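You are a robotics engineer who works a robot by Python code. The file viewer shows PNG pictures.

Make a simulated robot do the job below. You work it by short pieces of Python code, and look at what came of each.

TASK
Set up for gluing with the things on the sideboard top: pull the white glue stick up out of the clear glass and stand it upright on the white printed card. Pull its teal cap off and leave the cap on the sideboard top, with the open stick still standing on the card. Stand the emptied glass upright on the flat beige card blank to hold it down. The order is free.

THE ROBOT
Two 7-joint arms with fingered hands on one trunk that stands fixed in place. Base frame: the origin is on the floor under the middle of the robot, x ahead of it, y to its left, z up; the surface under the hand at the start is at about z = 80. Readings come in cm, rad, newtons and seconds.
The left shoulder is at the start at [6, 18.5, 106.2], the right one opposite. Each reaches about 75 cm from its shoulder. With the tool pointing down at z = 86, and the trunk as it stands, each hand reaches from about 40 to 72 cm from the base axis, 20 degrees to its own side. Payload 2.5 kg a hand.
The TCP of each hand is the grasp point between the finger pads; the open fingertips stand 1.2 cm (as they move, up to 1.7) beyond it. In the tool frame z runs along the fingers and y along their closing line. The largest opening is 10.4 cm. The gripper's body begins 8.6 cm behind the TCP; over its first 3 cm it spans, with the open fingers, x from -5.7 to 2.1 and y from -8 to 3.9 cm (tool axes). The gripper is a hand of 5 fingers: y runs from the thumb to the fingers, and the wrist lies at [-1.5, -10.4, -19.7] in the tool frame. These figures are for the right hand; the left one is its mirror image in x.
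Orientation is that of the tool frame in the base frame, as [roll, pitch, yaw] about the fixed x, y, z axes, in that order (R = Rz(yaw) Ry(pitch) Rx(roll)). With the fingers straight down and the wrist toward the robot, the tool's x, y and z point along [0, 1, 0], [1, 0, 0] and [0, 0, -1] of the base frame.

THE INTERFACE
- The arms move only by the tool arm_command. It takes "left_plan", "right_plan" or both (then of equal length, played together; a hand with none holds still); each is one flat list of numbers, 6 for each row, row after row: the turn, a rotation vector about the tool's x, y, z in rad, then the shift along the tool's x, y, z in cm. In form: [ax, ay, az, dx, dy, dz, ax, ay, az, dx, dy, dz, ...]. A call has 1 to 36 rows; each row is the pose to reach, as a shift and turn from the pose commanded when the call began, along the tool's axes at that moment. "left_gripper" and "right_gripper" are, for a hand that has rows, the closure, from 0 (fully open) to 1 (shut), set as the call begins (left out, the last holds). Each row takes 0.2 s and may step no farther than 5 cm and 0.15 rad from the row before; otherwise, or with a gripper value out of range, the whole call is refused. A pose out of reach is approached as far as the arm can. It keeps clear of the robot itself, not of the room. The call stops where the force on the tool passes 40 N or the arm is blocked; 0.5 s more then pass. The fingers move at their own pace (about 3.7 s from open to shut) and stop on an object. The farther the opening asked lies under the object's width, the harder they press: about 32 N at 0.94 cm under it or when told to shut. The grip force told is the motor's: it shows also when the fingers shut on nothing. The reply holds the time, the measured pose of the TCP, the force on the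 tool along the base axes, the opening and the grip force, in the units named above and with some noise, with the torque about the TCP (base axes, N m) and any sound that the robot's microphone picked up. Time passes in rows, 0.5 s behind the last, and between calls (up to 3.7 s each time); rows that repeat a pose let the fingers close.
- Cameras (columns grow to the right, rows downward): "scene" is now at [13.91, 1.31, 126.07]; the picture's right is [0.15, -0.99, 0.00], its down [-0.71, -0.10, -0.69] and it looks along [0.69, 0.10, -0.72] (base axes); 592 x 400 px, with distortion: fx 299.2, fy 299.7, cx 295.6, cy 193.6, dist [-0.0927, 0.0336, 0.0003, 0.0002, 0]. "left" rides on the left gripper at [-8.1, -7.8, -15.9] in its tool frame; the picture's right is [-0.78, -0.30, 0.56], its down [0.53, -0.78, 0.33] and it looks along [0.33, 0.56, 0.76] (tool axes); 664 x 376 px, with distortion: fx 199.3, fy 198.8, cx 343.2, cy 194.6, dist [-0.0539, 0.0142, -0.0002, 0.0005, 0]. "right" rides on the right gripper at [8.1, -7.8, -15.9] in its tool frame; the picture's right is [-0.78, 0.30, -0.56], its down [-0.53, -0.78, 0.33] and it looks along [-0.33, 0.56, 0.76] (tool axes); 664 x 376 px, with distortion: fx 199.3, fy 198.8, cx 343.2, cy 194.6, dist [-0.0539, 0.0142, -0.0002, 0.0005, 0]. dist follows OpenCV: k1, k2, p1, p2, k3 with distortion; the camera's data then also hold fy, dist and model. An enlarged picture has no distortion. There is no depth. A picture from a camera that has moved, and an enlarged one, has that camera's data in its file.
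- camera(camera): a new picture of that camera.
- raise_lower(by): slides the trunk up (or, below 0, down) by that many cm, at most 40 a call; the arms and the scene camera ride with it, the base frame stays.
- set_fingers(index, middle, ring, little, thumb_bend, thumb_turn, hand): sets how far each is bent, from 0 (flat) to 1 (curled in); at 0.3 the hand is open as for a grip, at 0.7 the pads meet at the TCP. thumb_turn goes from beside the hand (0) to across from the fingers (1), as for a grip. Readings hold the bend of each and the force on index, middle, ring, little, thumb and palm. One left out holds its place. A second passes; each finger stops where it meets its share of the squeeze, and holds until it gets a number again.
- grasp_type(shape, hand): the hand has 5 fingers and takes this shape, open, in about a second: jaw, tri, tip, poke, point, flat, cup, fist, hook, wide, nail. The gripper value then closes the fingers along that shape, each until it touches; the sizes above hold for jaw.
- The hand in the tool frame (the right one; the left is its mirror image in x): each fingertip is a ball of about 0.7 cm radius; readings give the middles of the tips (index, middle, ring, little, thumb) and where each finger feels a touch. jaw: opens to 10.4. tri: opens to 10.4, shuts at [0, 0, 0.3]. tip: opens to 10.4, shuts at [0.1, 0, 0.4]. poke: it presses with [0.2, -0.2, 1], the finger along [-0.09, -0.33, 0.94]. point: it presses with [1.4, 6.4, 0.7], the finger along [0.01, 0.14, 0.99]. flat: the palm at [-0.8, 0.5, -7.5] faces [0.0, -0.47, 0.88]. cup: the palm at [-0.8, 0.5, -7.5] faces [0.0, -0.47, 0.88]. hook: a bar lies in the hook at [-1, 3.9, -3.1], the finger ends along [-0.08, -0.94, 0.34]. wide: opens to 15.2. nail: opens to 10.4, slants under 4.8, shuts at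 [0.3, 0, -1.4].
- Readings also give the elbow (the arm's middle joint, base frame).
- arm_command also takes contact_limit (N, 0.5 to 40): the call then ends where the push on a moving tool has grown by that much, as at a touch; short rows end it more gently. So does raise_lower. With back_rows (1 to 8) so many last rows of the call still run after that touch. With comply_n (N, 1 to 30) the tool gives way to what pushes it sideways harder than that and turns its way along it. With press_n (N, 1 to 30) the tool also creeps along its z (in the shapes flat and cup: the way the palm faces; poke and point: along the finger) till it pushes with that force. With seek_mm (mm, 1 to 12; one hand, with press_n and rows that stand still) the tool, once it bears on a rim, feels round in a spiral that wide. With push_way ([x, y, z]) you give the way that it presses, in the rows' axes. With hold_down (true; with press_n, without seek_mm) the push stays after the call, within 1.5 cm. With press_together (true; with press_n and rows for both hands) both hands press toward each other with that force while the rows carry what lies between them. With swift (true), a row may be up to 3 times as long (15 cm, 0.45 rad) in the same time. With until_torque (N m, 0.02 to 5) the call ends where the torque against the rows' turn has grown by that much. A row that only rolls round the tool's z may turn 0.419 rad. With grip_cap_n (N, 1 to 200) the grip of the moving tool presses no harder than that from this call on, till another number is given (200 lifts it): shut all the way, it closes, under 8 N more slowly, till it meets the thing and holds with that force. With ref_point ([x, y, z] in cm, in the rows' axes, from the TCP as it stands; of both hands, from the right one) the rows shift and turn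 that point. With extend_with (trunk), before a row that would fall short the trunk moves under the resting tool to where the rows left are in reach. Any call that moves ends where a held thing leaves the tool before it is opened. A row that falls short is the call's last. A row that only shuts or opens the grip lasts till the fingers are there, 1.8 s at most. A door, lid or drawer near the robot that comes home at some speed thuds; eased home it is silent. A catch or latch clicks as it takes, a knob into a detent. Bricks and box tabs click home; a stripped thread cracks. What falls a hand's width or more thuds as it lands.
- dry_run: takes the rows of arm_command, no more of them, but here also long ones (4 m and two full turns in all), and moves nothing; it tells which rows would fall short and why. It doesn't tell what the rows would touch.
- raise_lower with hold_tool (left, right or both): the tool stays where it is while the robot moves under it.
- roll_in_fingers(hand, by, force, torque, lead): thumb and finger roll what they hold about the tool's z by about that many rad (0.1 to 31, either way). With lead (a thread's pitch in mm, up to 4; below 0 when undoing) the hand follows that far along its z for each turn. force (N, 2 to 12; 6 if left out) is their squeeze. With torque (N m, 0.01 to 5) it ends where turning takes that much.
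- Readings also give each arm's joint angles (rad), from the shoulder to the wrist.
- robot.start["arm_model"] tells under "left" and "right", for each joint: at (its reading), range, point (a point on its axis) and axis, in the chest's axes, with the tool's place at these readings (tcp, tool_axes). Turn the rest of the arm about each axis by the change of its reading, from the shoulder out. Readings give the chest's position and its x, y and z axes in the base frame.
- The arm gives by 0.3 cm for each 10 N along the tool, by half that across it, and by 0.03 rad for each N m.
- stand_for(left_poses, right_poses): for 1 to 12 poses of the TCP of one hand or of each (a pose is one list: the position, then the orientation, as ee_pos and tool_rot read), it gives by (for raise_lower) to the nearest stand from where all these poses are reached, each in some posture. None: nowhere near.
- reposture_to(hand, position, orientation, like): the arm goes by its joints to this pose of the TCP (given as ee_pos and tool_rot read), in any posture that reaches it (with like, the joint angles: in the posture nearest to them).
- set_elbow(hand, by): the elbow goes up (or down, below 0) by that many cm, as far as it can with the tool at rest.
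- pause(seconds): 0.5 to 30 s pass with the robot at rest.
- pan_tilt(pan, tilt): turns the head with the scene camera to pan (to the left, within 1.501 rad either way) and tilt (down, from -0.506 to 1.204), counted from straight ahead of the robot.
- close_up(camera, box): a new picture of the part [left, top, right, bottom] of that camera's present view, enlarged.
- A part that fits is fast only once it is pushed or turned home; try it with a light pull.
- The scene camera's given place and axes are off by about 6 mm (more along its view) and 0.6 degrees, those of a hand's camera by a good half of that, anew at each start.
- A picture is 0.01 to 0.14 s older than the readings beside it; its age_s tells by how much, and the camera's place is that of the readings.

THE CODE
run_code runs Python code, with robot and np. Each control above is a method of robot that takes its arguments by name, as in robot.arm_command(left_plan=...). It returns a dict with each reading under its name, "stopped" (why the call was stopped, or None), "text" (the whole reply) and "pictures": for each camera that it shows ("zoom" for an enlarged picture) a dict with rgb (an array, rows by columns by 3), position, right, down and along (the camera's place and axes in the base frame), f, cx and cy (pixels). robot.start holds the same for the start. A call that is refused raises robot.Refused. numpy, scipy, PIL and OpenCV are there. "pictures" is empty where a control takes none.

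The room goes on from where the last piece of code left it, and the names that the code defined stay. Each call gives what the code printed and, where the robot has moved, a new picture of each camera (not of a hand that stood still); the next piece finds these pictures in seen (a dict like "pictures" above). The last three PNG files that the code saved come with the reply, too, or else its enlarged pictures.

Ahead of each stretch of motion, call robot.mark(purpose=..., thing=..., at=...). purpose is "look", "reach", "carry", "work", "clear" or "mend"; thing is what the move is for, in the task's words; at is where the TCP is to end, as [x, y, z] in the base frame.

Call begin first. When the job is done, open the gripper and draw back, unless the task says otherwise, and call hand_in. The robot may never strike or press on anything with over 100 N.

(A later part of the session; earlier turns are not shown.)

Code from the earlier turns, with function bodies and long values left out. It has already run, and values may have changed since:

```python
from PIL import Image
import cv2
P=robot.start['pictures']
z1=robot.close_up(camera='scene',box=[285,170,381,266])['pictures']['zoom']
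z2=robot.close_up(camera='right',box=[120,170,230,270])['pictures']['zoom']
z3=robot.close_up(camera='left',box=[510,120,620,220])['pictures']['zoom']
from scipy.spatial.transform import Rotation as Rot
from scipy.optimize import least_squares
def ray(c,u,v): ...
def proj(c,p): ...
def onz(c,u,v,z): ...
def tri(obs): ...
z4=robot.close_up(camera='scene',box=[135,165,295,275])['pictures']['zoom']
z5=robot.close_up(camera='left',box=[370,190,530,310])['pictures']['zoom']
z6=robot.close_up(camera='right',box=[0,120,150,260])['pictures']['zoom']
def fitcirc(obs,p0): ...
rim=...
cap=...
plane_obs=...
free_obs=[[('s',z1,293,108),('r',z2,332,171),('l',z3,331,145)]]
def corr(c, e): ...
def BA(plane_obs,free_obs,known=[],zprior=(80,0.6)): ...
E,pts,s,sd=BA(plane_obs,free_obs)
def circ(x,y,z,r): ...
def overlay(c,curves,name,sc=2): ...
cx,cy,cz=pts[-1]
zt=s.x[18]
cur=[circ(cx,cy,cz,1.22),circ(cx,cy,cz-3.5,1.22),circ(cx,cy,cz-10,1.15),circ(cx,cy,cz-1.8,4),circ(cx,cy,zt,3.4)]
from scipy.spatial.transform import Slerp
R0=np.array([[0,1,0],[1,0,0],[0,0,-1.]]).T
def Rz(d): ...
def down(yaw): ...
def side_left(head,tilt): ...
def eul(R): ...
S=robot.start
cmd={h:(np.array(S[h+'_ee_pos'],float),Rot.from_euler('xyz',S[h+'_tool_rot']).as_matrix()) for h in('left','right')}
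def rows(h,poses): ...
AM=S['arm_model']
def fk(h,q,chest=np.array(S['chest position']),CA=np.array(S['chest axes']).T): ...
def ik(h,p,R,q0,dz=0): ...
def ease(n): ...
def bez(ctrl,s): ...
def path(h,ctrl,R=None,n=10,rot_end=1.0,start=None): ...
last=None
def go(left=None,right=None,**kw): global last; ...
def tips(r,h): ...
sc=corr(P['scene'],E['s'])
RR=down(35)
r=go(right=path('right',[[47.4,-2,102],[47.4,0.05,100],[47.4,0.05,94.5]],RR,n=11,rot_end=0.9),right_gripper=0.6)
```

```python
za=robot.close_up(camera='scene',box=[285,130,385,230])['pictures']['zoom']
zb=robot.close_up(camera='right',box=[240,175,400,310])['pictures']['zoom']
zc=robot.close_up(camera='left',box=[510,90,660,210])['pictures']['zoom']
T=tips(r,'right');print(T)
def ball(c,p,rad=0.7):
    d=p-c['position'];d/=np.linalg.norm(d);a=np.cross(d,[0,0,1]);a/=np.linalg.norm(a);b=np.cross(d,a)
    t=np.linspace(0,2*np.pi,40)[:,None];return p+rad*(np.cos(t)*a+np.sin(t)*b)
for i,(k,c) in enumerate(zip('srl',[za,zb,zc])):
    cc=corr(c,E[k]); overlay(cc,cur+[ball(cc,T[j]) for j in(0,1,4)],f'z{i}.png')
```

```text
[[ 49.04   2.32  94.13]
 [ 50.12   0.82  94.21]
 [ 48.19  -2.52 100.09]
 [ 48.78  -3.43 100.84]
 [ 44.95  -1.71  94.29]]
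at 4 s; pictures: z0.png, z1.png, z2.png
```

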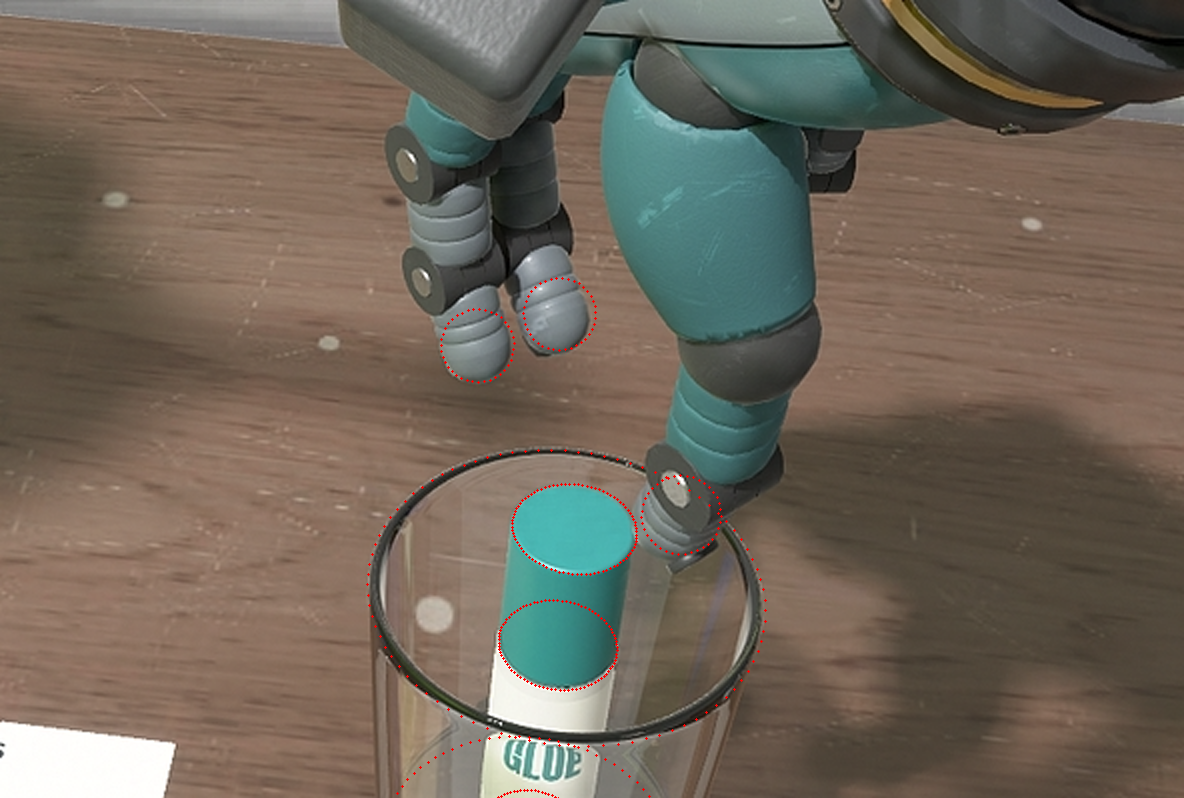

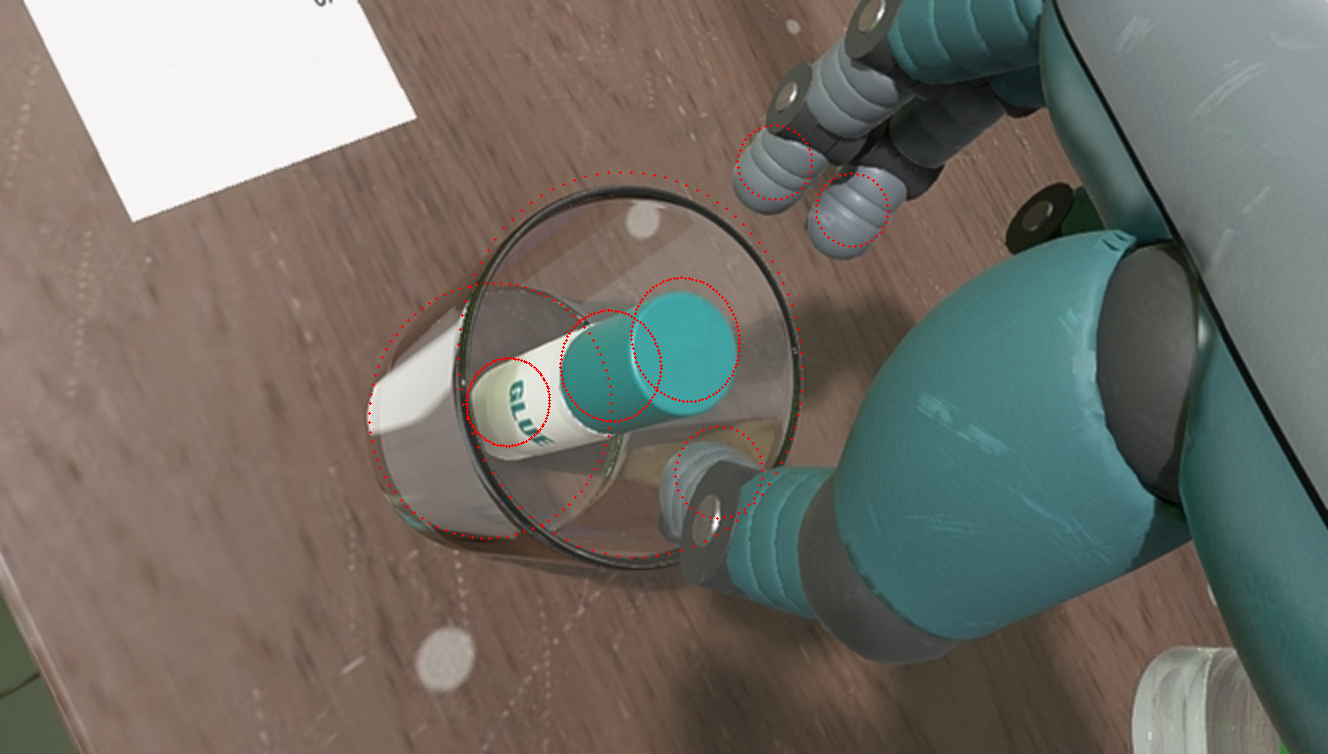

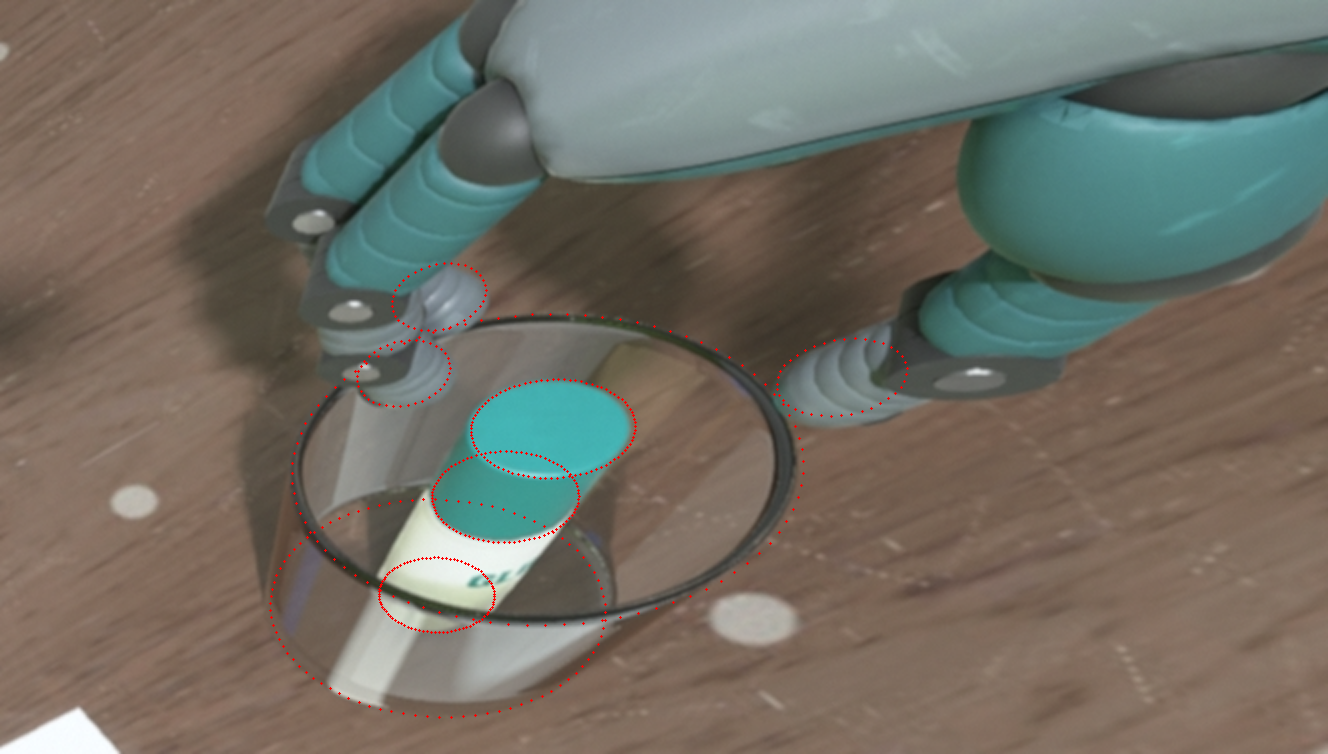

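```python
r=go(right=path('right',[[47.45,0.05,90.2]],RR,n=6),right_gripper=0.66)
if not r['stopped'] and np.linalg.norm(r['right_force'])<4:
    r=go(right=[cmd['right']]*2,right_gripper=1.0,grip_cap_n=20)
    za=robot.close_up(camera='scene',box=[285,160,385,260])['pictures']['zoom']
    zb=robot.close_up(camera='right',box=[240,175,400,310])['pictures']['zoom']
```

```text
time_s: 6.0
left_ee_pos: [46.09, 25.89, 110.37]
left_tool_rot: [-3.14, 0.004, 1.571]
left_force: [0.1, -0.3, -0.5]
left_wrist_torque: [0.03, -0.01, 0.02]
left_width: 10.4
left_gripper_force: 0.1
left_shape: jaw
left_bend: [0.3, 0.3, 0.3, 0.3, 0.3, 0.97]
left_finger forces: [0.1, 0.0, 0.0, 0.1, 0.1, 0.0]
left_fingertips: [[-0.65, 5.8, 0.25], [1.09, 5.91, 0.39], [2.81, 5.93, 0.05], [4.33, 5.71, -1.9], [0.01, -5.87, 0.24]]
left_joint angles: [1.655, 0.836, -0.677, 1.634, 1.196, -2.018, 0.543]
left_elbow: [24.75, 37.79, 109.35]
right_ee_pos: [47.31, -0.05, 90.12]
right_tool_rot: [3.137, 0.002, 2.184]
right_force: [-0.6, 0.0, 0.5]
right_wrist_torque: [-0.01, -0.01, 0.03]
right_width: 3.6
right_gripper_force: 0.1
right_shape: tri
right_bend: [0.56, 0.57, 0.95, 0.96, 0.56, 1.0]
right_finger forces: [0.0, 0.0, 0.0, 0.0, 0.0, 0.0]
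right_fingertips: [[0.94, 2.53, 0.49], [-0.91, 2.55, 0.4], [-2.55, -0.72, -5.5], [-3.64, -0.85, -6.25], [0.0, -2.64, 0.28]]
right_joint angles: [1.264, 0.457, -1.042, 1.829, 1.009, -1.468, 0.576]
right_elbow: [30.26, -28.59, 99.8]
right joints allow a turn about the tool's z of: [2.269, -1.92]
trunk travel left (down, up): [-61.7, 23.3]
chest position: [0.38, 0.07, 106.21]
chest axes: [[1.0, 0.0, -0.004], [0.0, 1.0, -0.001], [0.004, 0.001, 1.0]]
head pan, tilt: [0.147, 0.798]
time_s: 8.0
left_ee_pos: [46.09, 25.89, 110.36]
left_tool_rot: [-3.14, 0.004, 1.571]
left_force: [-0.1, -0.6, 0.6]
left_mean force: [0.12, 0.05, -0.11]
left_wrist_torque: [0.01, 0.01, -0.01]
left_width: 10.4
left_gripper_force: 0.1
left_shape: jaw
left_bend: [0.3, 0.3, 0.3, 0.3, 0.3, 0.97]
left_finger forces: [0.0, 0.0, 0.0, 0.0, 0.0, 0.0]
left_fingertips: [[-0.65, 5.8, 0.25], [1.09, 5.91, 0.39], [2.81, 5.93, 0.05], [4.33, 5.71, -1.9], [0.01, -5.87, 0.24]]
left_joint angles: [1.655, 0.836, -0.677, 1.634, 1.196, -2.018, 0.543]
left_elbow: [24.75, 37.79, 109.35]
right_ee_pos: [47.33, -0.06, 90.13]
right_tool_rot: [3.139, 0.001, 2.184]
right_force: [0.1, -0.4, 0.8]
right_mean force: [0.25, -0.07, 0.2]
right_wrist_torque: [0.02, 0.01, 0.0]
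right_width: 1.72
right_gripper_force: 15.7
right_shape: tri
right_bend: [0.66, 0.64, 1.0, 1.0, 0.62, 1.0]
right_finger forces: [5.4, 7.7, 0.0, 0.0, 12.4, 0.0]
right_fingertips: [[0.88, 1.28, 0.39], [-0.92, 1.44, 0.4], [-2.51, -0.79, -6.17], [-3.61, -0.74, -6.85], [-0.04, -1.72, 0.32]]
right_touch: [[0.64, 0.94, 0.45], [-0.67, 1.13, 0.32], -, -, [0.02, -1.22, 0.25]]
right_joint angles: [1.264, 0.457, -1.042, 1.827, 1.009, -1.47, 0.576]
right_elbow: [30.26, -28.59, 99.8]
right joints allow a turn about the tool's z of: [2.269, -1.92]
trunk travel left (down, up): [-61.7, 23.3]
chest position: [0.39, 0.08, 106.21]
chest axes: [[1.0, 0.0, -0.0041], [0.0, 1.0, -0.001], [0.0041, 0.001, 1.0]]
head pan, tilt: [0.147, 0.798]
at 8 s; pictures: scene, right, 029_zoom.png, 030_zoom.png
```

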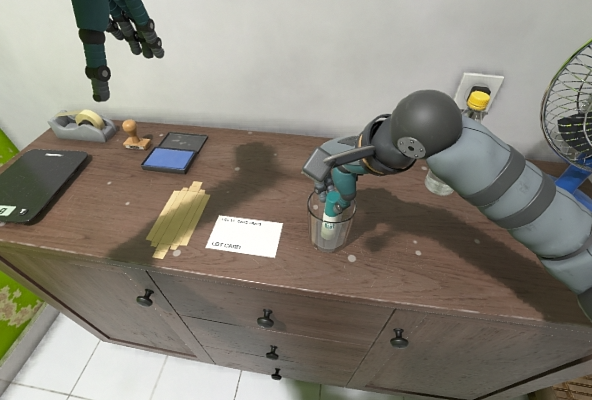

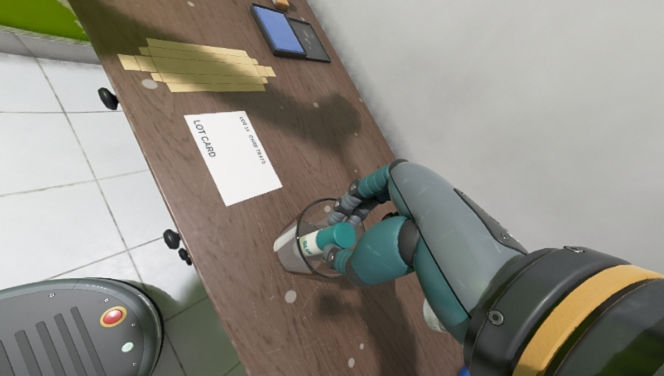

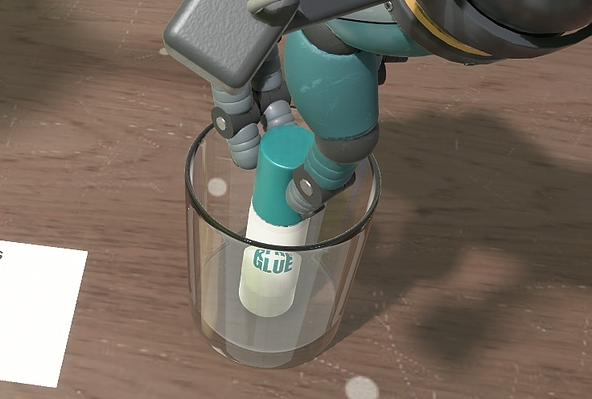

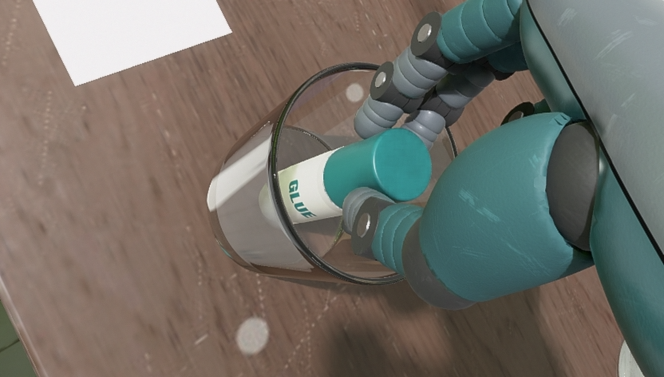

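```python
def polypath(h,segs,R=None,n=20,rot_end=1.0,rot_start=0.0):
    p0,Ra=cmd[h];Rb=Ra if R is None else R
    sl=Slerp([0,1],Rot.from_matrix([Ra,Rb]));dense=[];a=p0
    for c in segs:
        dense+=[bez([a]+list(c),s) for s in np.linspace(0,1,150)];a=np.array(c[-1],float)
    dense=np.array(dense);L=np.r_[0,np.cumsum(np.linalg.norm(np.diff(dense,axis=0),axis=1))]+np.linspace(0,1e-6,len(dense))
    return [(np.array([np.interp(s*L[-1],L,dense[:,k]) for k in range(3)]),sl(float(np.clip((s-rot_start)/(rot_end-rot_start),0,1))).as_matrix()) for s in ease(n)]
RL=side_left(-90,30)
C=np.array([45.5,14.9])
pr=polypath('right',[[[47.45,0.05,98]],[[47.45,0.05,101],[47.2,2,101],[46.9,4.5,101]],[[46,11,101],[*C,99],[*C,90.6]]],RR,n=20)
pre=np.array([*C,84.3])-9*RL[:,2]
pl=path('left',[[46,31,104],[45.5,29,92.5],pre],RL,n=20,rot_end=0.9)
print(robot.dry_run(left_plan=rows('left',pl),right_plan=rows('right',pr))['text'])
robot.mark(purpose='carry',thing='white glue stick',at=[45.5,14.9,89.1])
robot.grasp_type(shape='tri',hand='left')
r=go(left=pl,right=pr,left_gripper=0.5)
za=robot.close_up(camera='scene',box=[180,160,300,270])['pictures']['zoom']
zb=robot.close_up(camera='right',box=[220,175,400,310])['pictures']['zoom']
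zc=robot.close_up(camera='left',box=[300,150,500,320])['pictures']['zoom']
```

```text
every row is in reach
left fingertips at the last pose, as now bent (base frame): [[51.2, 22.1, 89.2], [51.3, 22.8, 87.6], [51.4, 24.0, 86.4], [51.1, 26.4, 86.0], [39.5, 22.5, 88.7]]
right fingertips at the last pose, as now bent (base frame): [[45.9, 16.3, 90.2], [47.1, 15.0, 90.2], [46.1, 12.3, 96.8], [46.8, 11.4, 97.4], [44.0, 13.9, 90.3]]
time_s: 14.1
left_ee_pos: [45.42, 22.63, 88.72]
left_tool_rot: [-3.14, 1.045, 1.569]
left_force: [0.5, 0.2, -0.8]
left_wrist_torque: [0.0, 0.01, -0.04]
left_width: 5.1
left_gripper_force: 0.0
left_shape: tri
left_bend: [0.5, 0.5, 0.95, 0.96, 0.51, 1.0]
left_finger forces: [0.0, 0.0, 0.0, 0.1, 0.0, 0.0]
left_fingertips: [[-0.88, 3.28, 0.36], [0.97, 3.18, 0.39], [2.55, -0.79, -5.51], [3.61, -0.87, -6.04], [0.05, -3.45, 0.37]]
left_joint angles: [0.171, 1.269, -0.232, 1.738, 2.196, -0.735, 0.166]
left_elbow: [9.29, 44.04, 98.5]
right_ee_pos: [45.34, 14.76, 90.55]
right_tool_rot: [3.139, 0.002, 2.184]
right_force: [0.5, -0.2, -0.9]
right_wrist_torque: [-0.01, 0.01, -0.04]
right_width: 1.59
right_gripper_force: 19.9
right_shape: tri
right_bend: [0.67, 0.64, 1.0, 1.0, 0.62, 1.0]
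right_finger forces: [8.7, 14.3, 0.0, 0.0, 18.8, 0.0]
right_fingertips: [[0.95, 1.13, 0.37], [-0.82, 1.64, 0.44], [-2.46, -0.32, -6.61], [-3.75, -0.54, -7.15], [-0.04, -1.72, 0.32]]
right_touch: [[0.49, 0.98, 0.24], [-0.72, 1.22, 0.38], -, -, [-0.02, -1.18, 0.33]]
right_joint angles: [1.4, -0.005, -1.223, 1.52, 0.897, -1.454, 0.792]
right_elbow: [32.8, -16.4, 102.69]
left joints allow a turn about the tool's z of: [1.571, -2.443]
right joints allow a turn about the tool's z of: [0.873, -1.396]
trunk travel left (down, up): [-61.7, 23.3]
chest position: [0.45, 0.23, 106.29]
chest axes: [[1.0, 0.0, -0.0035], [0.0, 1.0, -0.0023], [0.0035, 0.0023, 1.0]]
head pan, tilt: [0.147, 0.798]
at 14 s; pictures: scene, right, left, 035_zoom.png, 036_zoom.png, 037_zoom.png
```

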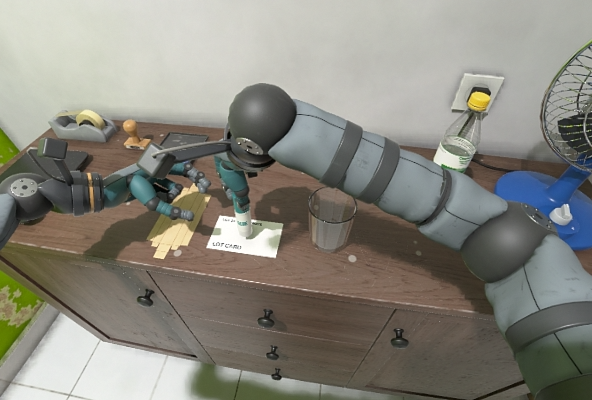

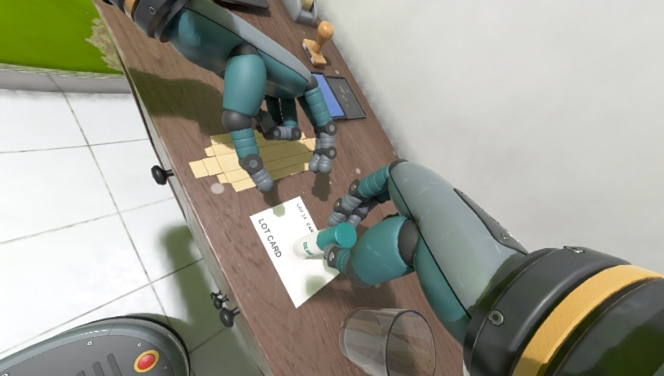

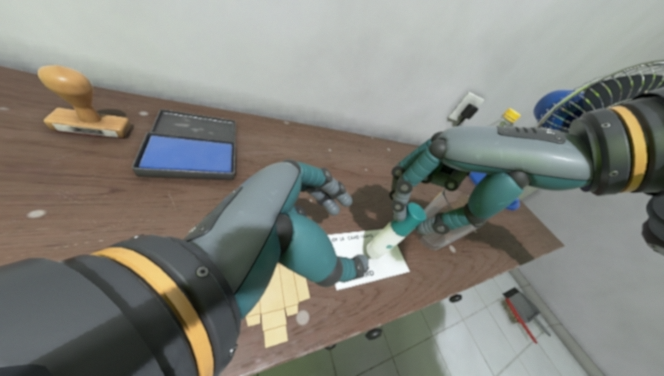

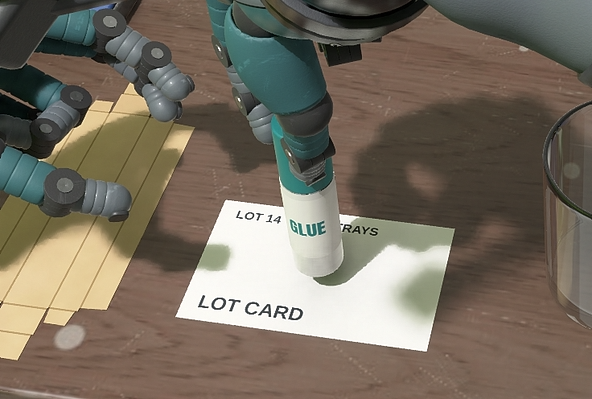

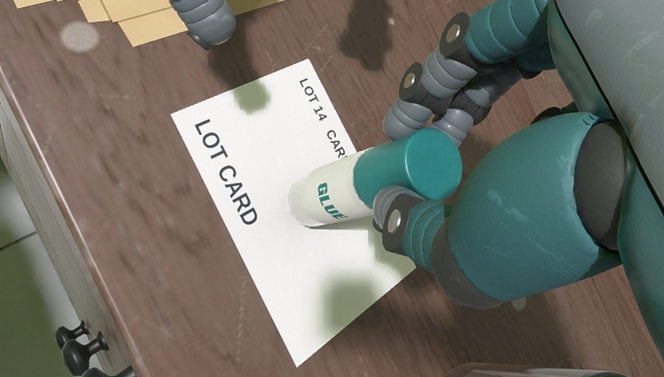

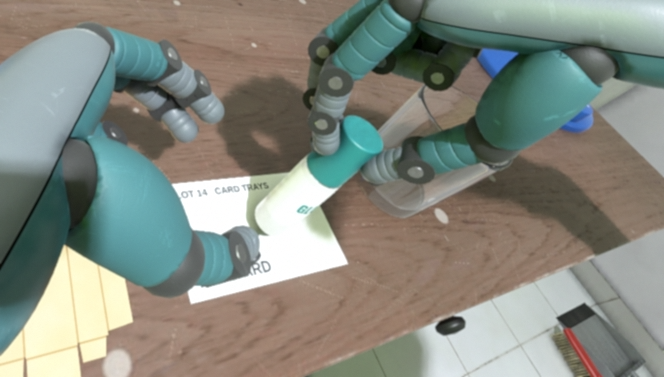

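```python
def stickcur(x,y,zb): return [circ(x,y,zb+9.8,1.2),circ(x,y,zb+6.35,1.22),circ(x,y,zb,1.22)]
Rm=Rot.from_euler('xyz',r['right_tool_rot']).as_matrix()
ax=np.array(r['right_ee_pos'])+Rm@np.array([-0.2,0.0,0.3]);print(ax)
TR=tips(r,'right');TL=tips(r,'left')
for i,(k,c) in enumerate(zip('srl',[za,zb,zc])):
    cc=corr(c,E[k]); overlay(cc,stickcur(ax[0],ax[1],81.7)+[ball(cc,T_[j]) for j in(0,1,4) for T_ in(TR,TL)],f'z{i}.png')
```

```text
[45.46 14.6  90.25]
at 14 s; pictures: z0.png, z1.png, z2.png
```

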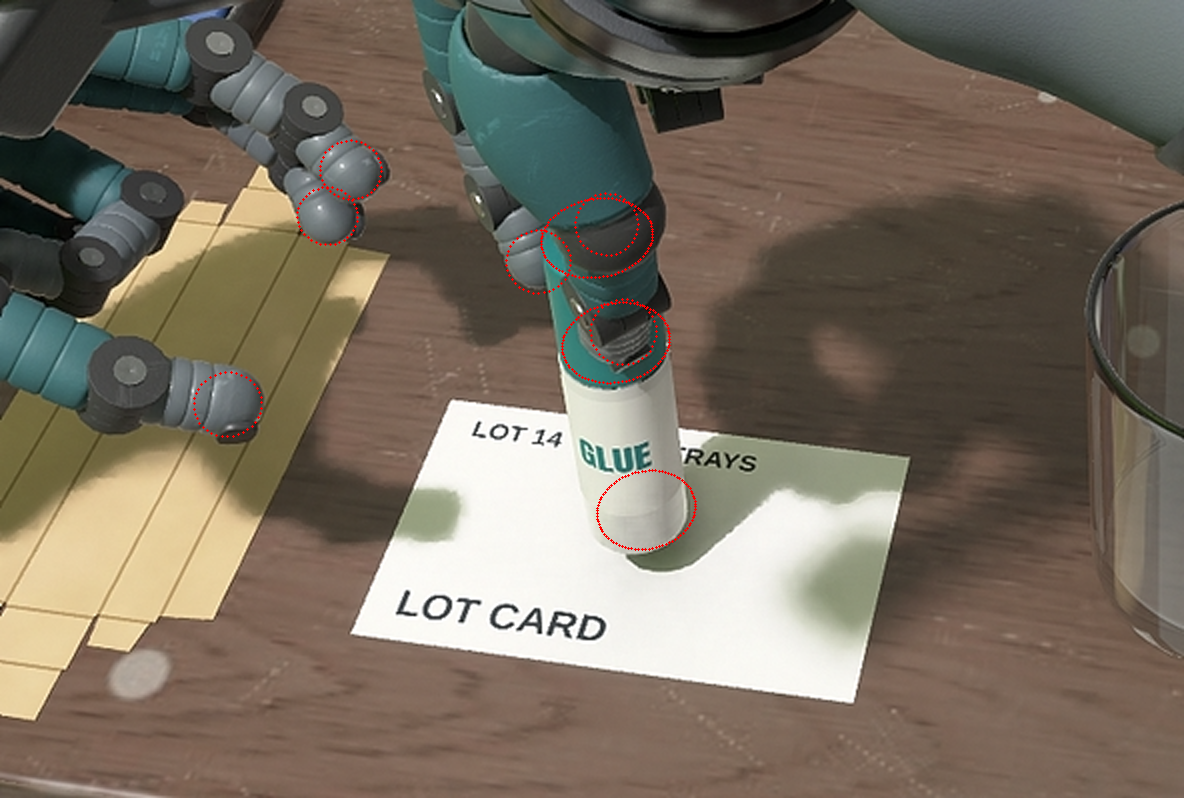

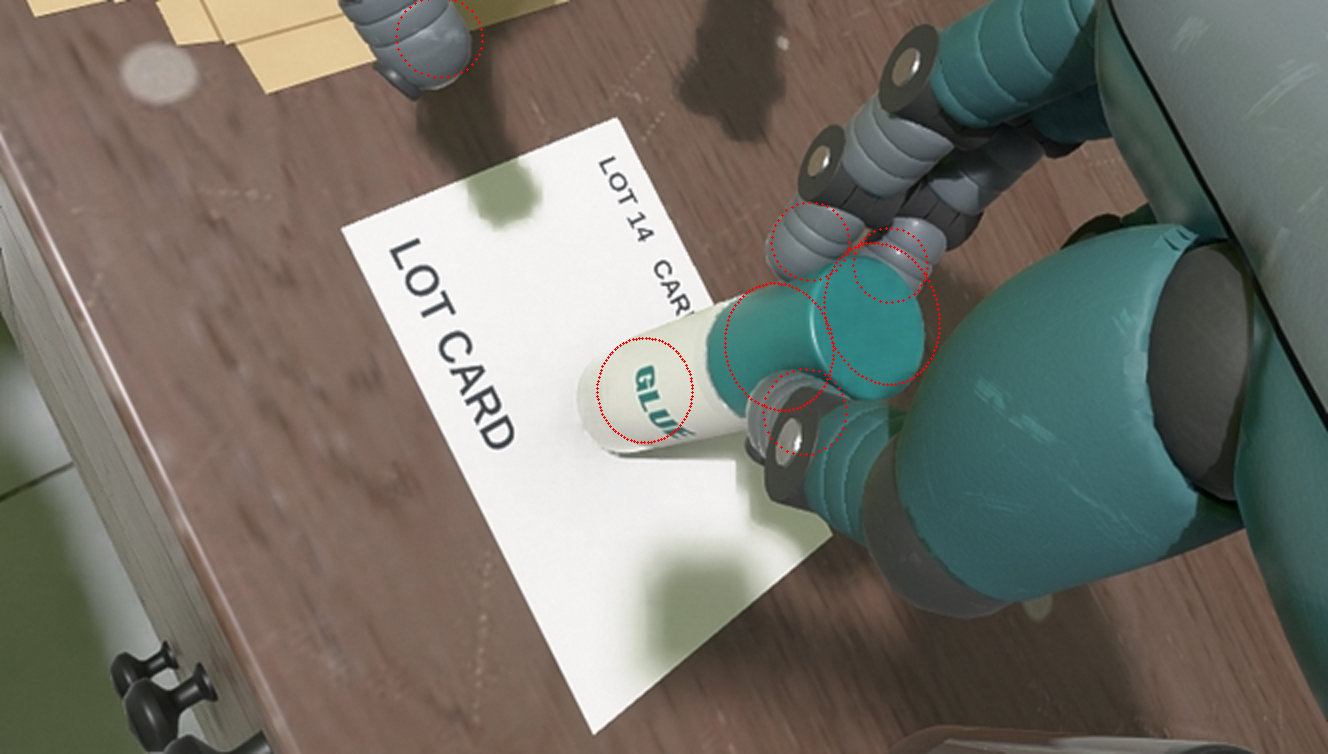

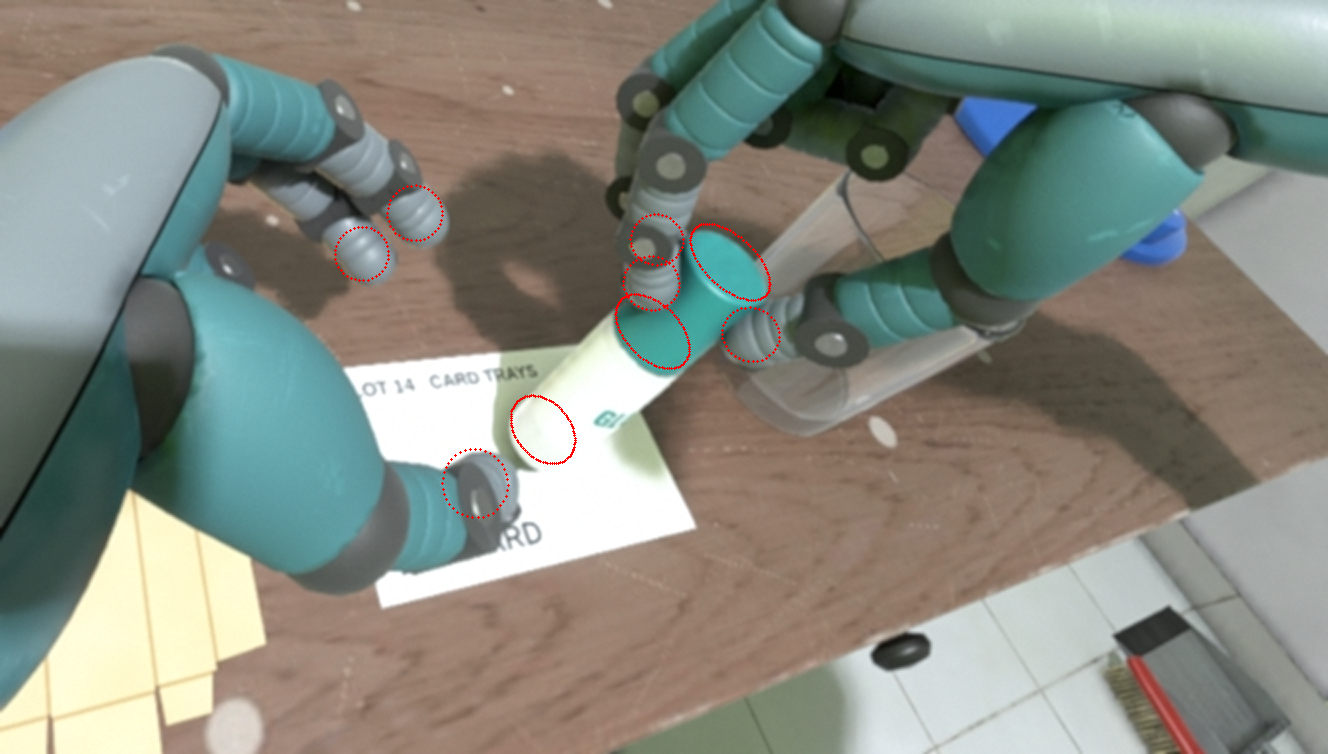

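```python
def brief(r):
    print('t',r['time_s'],'stopped:',r['stopped'])
    for l in r['text'].split('\n'):
        if any(k in l for k in('ee_pos','tool_rot','force','width','touch','fingertips','sound','heard','elbow','torque')): print('  ',l)
def go(left=None,right=None,**kw):
    global last
    a={}
    if left: a['left_plan']=rows('left',left)
    if right: a['right_plan']=rows('right',right)
    r=robot.arm_command(**a,**kw); last=r
    for h,ps in(('left',left),('right',right)):
        if ps:
            if r['stopped']: cmd[h]=(np.array(r[h+'_ee_pos'],float),Rot.from_euler('xyz',r[h+'_tool_rot']).as_matrix())
            else: cmd[h]=(np.array(ps[-1][0],float),ps[-1][1])
    print('stopped:',r['stopped'])
    print('\n'.join(l for l in r['text'].split('\n') if not any(k in l for k in('_shape','_bend','chest','head pan','allow a turn'))));return r
r=go(right=[(np.array([*C,z]),RR) for z in (90.25,89.9,89.6,89.4,89.25,89.1,88.95,88.8,88.65,88.5)],contact_limit=2.5)
```

```text
stopped: stopped in row 10 (right hand): the force on the tool changed by as much as was asked; the commanded pose now lies on the row's line, as far along as the tool got
time_s: 16.5
left_ee_pos: [45.43, 22.62, 88.7]
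left_tool_rot: [-3.14, 1.045, 1.569]
left_force: [0.5, 0.5, 0.1]
left_wrist_torque: [0.02, -0.02, 0.02]
left_width: 5.1
left_gripper_force: 0.0
left_finger forces: [0.0, 0.0, 0.1, 0.1, 0.0, 0.0]
left_fingertips: [[-0.88, 3.28, 0.36], [0.97, 3.18, 0.39], [2.55, -0.79, -5.51], [3.61, -0.87, -6.04], [0.05, -3.45, 0.37]]
left_joint angles: [0.173, 1.267, -0.234, 1.737, 2.196, -0.735, 0.166]
left_elbow: [9.33, 43.91, 98.0]
right_ee_pos: [45.33, 14.87, 88.98]
right_tool_rot: [3.139, 0.002, 2.184]
right_force: [-0.1, -0.2, 0.6]
right_wrist_torque: [-0.02, 0.01, -0.02]
right_width: 1.6
right_gripper_force: 19.8
right_finger forces: [8.7, 14.6, 0.1, 0.0, 19.1, 0.1]
right_fingertips: [[0.95, 1.13, 0.37], [-0.93, 1.6, 0.34], [-2.46, -0.32, -6.61], [-3.75, -0.54, -7.15], [-0.04, -1.72, 0.32]]
right_touch: [[0.56, 0.92, 0.33], [-0.68, 1.23, 0.37], -, -, [-0.04, -1.17, 0.39]]
right_joint angles: [1.368, 0.002, -1.243, 1.529, 0.869, -1.431, 0.801]
right_elbow: [32.52, -16.56, 101.7]
trunk travel left (down, up): [-61.8, 23.2]
stopped in row 10 (right hand): the force on the tool changed by as much as was asked; the commanded pose now lies on the row's line, as far along as the tool got
at 16 s; pictures: scene, right
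```

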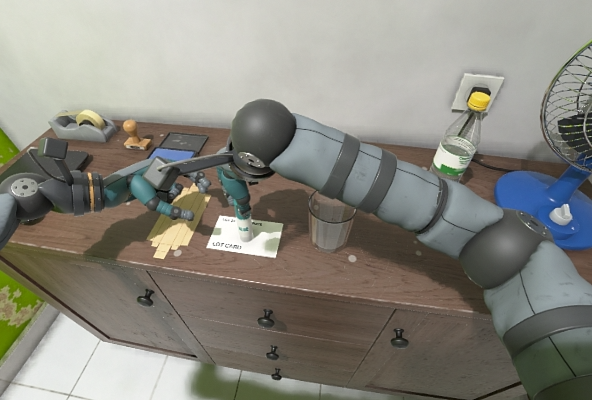

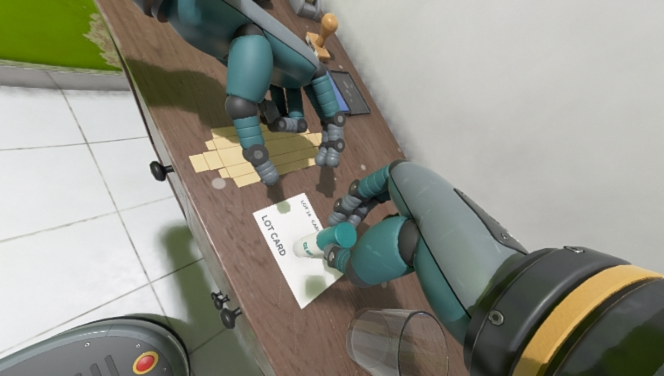

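```python
RL=side_left(-90,23)
G=np.array([45.45,15.05,84.5])
robot.mark(purpose='reach',thing='white glue stick',at=list(G))
r=go(left=path('left',[[45.45,19,86.3],G],RL,n=9,rot_end=0.8),left_gripper=0.57)
za=robot.close_up(camera='scene',box=[180,170,300,270])['pictures']['zoom']
zb=robot.close_up(camera='right',box=[220,155,400,300])['pictures']['zoom']
zc=robot.close_up(camera='left',box=[290,150,450,300])['pictures']['zoom']
print(tips(r,'left'))
```

```text
stopped: None
time_s: 18.6
left_ee_pos: [45.07, 14.96, 84.4]
left_tool_rot: [-3.126, 1.167, 1.579]
left_force: [0.6, -0.3, 0.6]
left_wrist_torque: [0.03, 0.0, -0.03]
left_width: 4.47
left_gripper_force: 0.0
left_finger forces: [0.0, 0.0, 0.1, 0.1, 0.0, 0.1]
left_fingertips: [[-0.88, 2.88, 0.38], [0.85, 2.91, 0.27], [2.55, -0.79, -5.51], [3.73, -0.79, -6.24], [0.04, -3.02, 0.26]]
left_joint angles: [0.185, 1.059, -0.387, 1.805, 2.053, -0.567, 0.215]
left_elbow: [10.19, 41.67, 93.13]
right_ee_pos: [45.33, 14.88, 88.98]
right_tool_rot: [3.139, 0.002, 2.184]
right_force: [-0.3, -0.1, 0.4]
right_wrist_torque: [-0.01, 0.01, 0.0]
right_width: 1.6
right_gripper_force: 19.8
right_finger forces: [8.7, 14.6, 0.0, 0.1, 19.1, 0.1]
right_fingertips: [[0.95, 1.13, 0.37], [-0.93, 1.6, 0.34], [-2.46, -0.32, -6.61], [-3.75, -0.54, -7.15], [-0.04, -1.72, 0.32]]
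right_touch: [[0.56, 0.9, 0.25], [-0.74, 1.17, 0.45], -, -, [0.02, -1.21, 0.31]]
right_joint angles: [1.368, 0.002, -1.243, 1.529, 0.867, -1.431, 0.801]
right_elbow: [32.58, -16.72, 101.85]
trunk travel left (down, up): [-61.8, 23.2]
[[47.95 14.25 85.04]
 [47.97 15.03 83.49]
 [44.32 21.03 84.22]
 [44.32 22.17 83.43]
 [42.05 14.76 84.28]]
at 19 s; pictures: scene, left, 042_zoom.png, 043_zoom.png, 044_zoom.png
```

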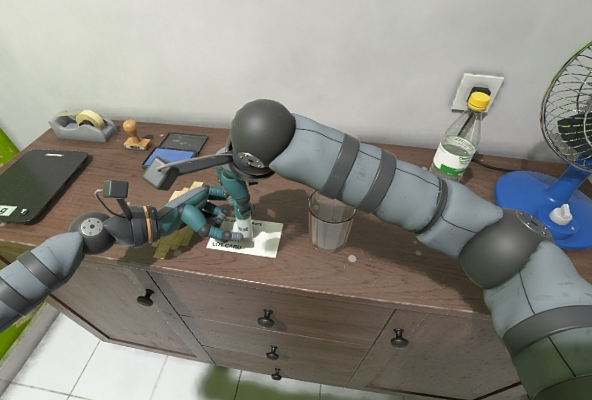

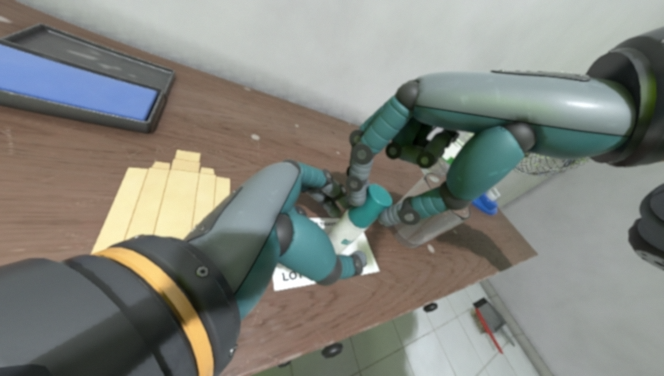

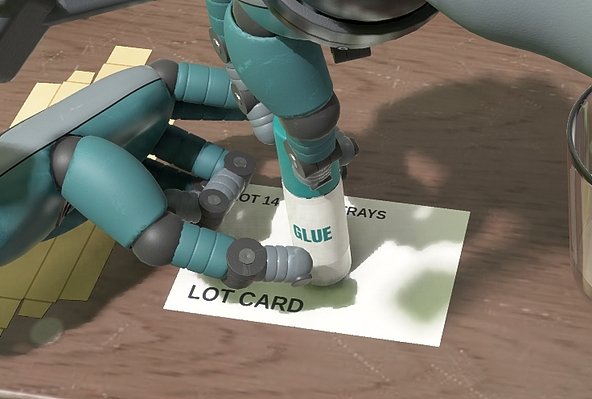

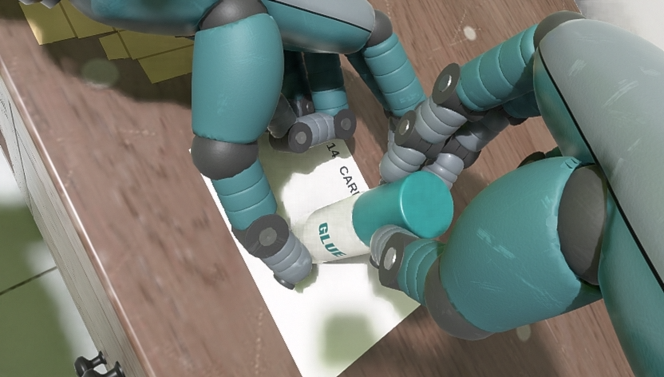

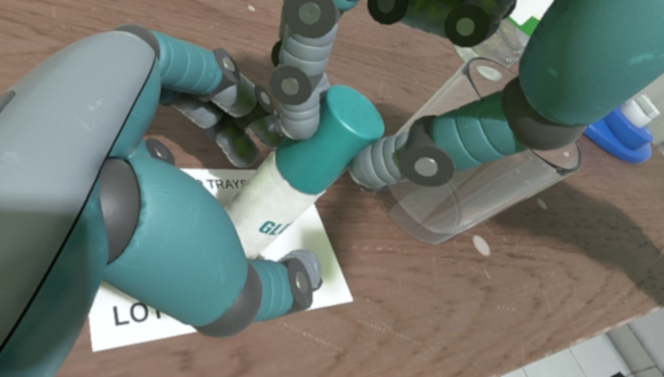

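```python
TR=tips(r,'right');TL=tips(r,'left')
for i,(k,c) in enumerate(zip('srl',[za,zb,zc])):
    cc=corr(c,E[k]); overlay(cc,stickcur(45.35,14.75,80.12)+[ball(cc,T_[j]) for j in(0,1,4) for T_ in(TL,)],f'z{i}.png')
```

```text
at 19 s; pictures: z0.png, z1.png, z2.png
```

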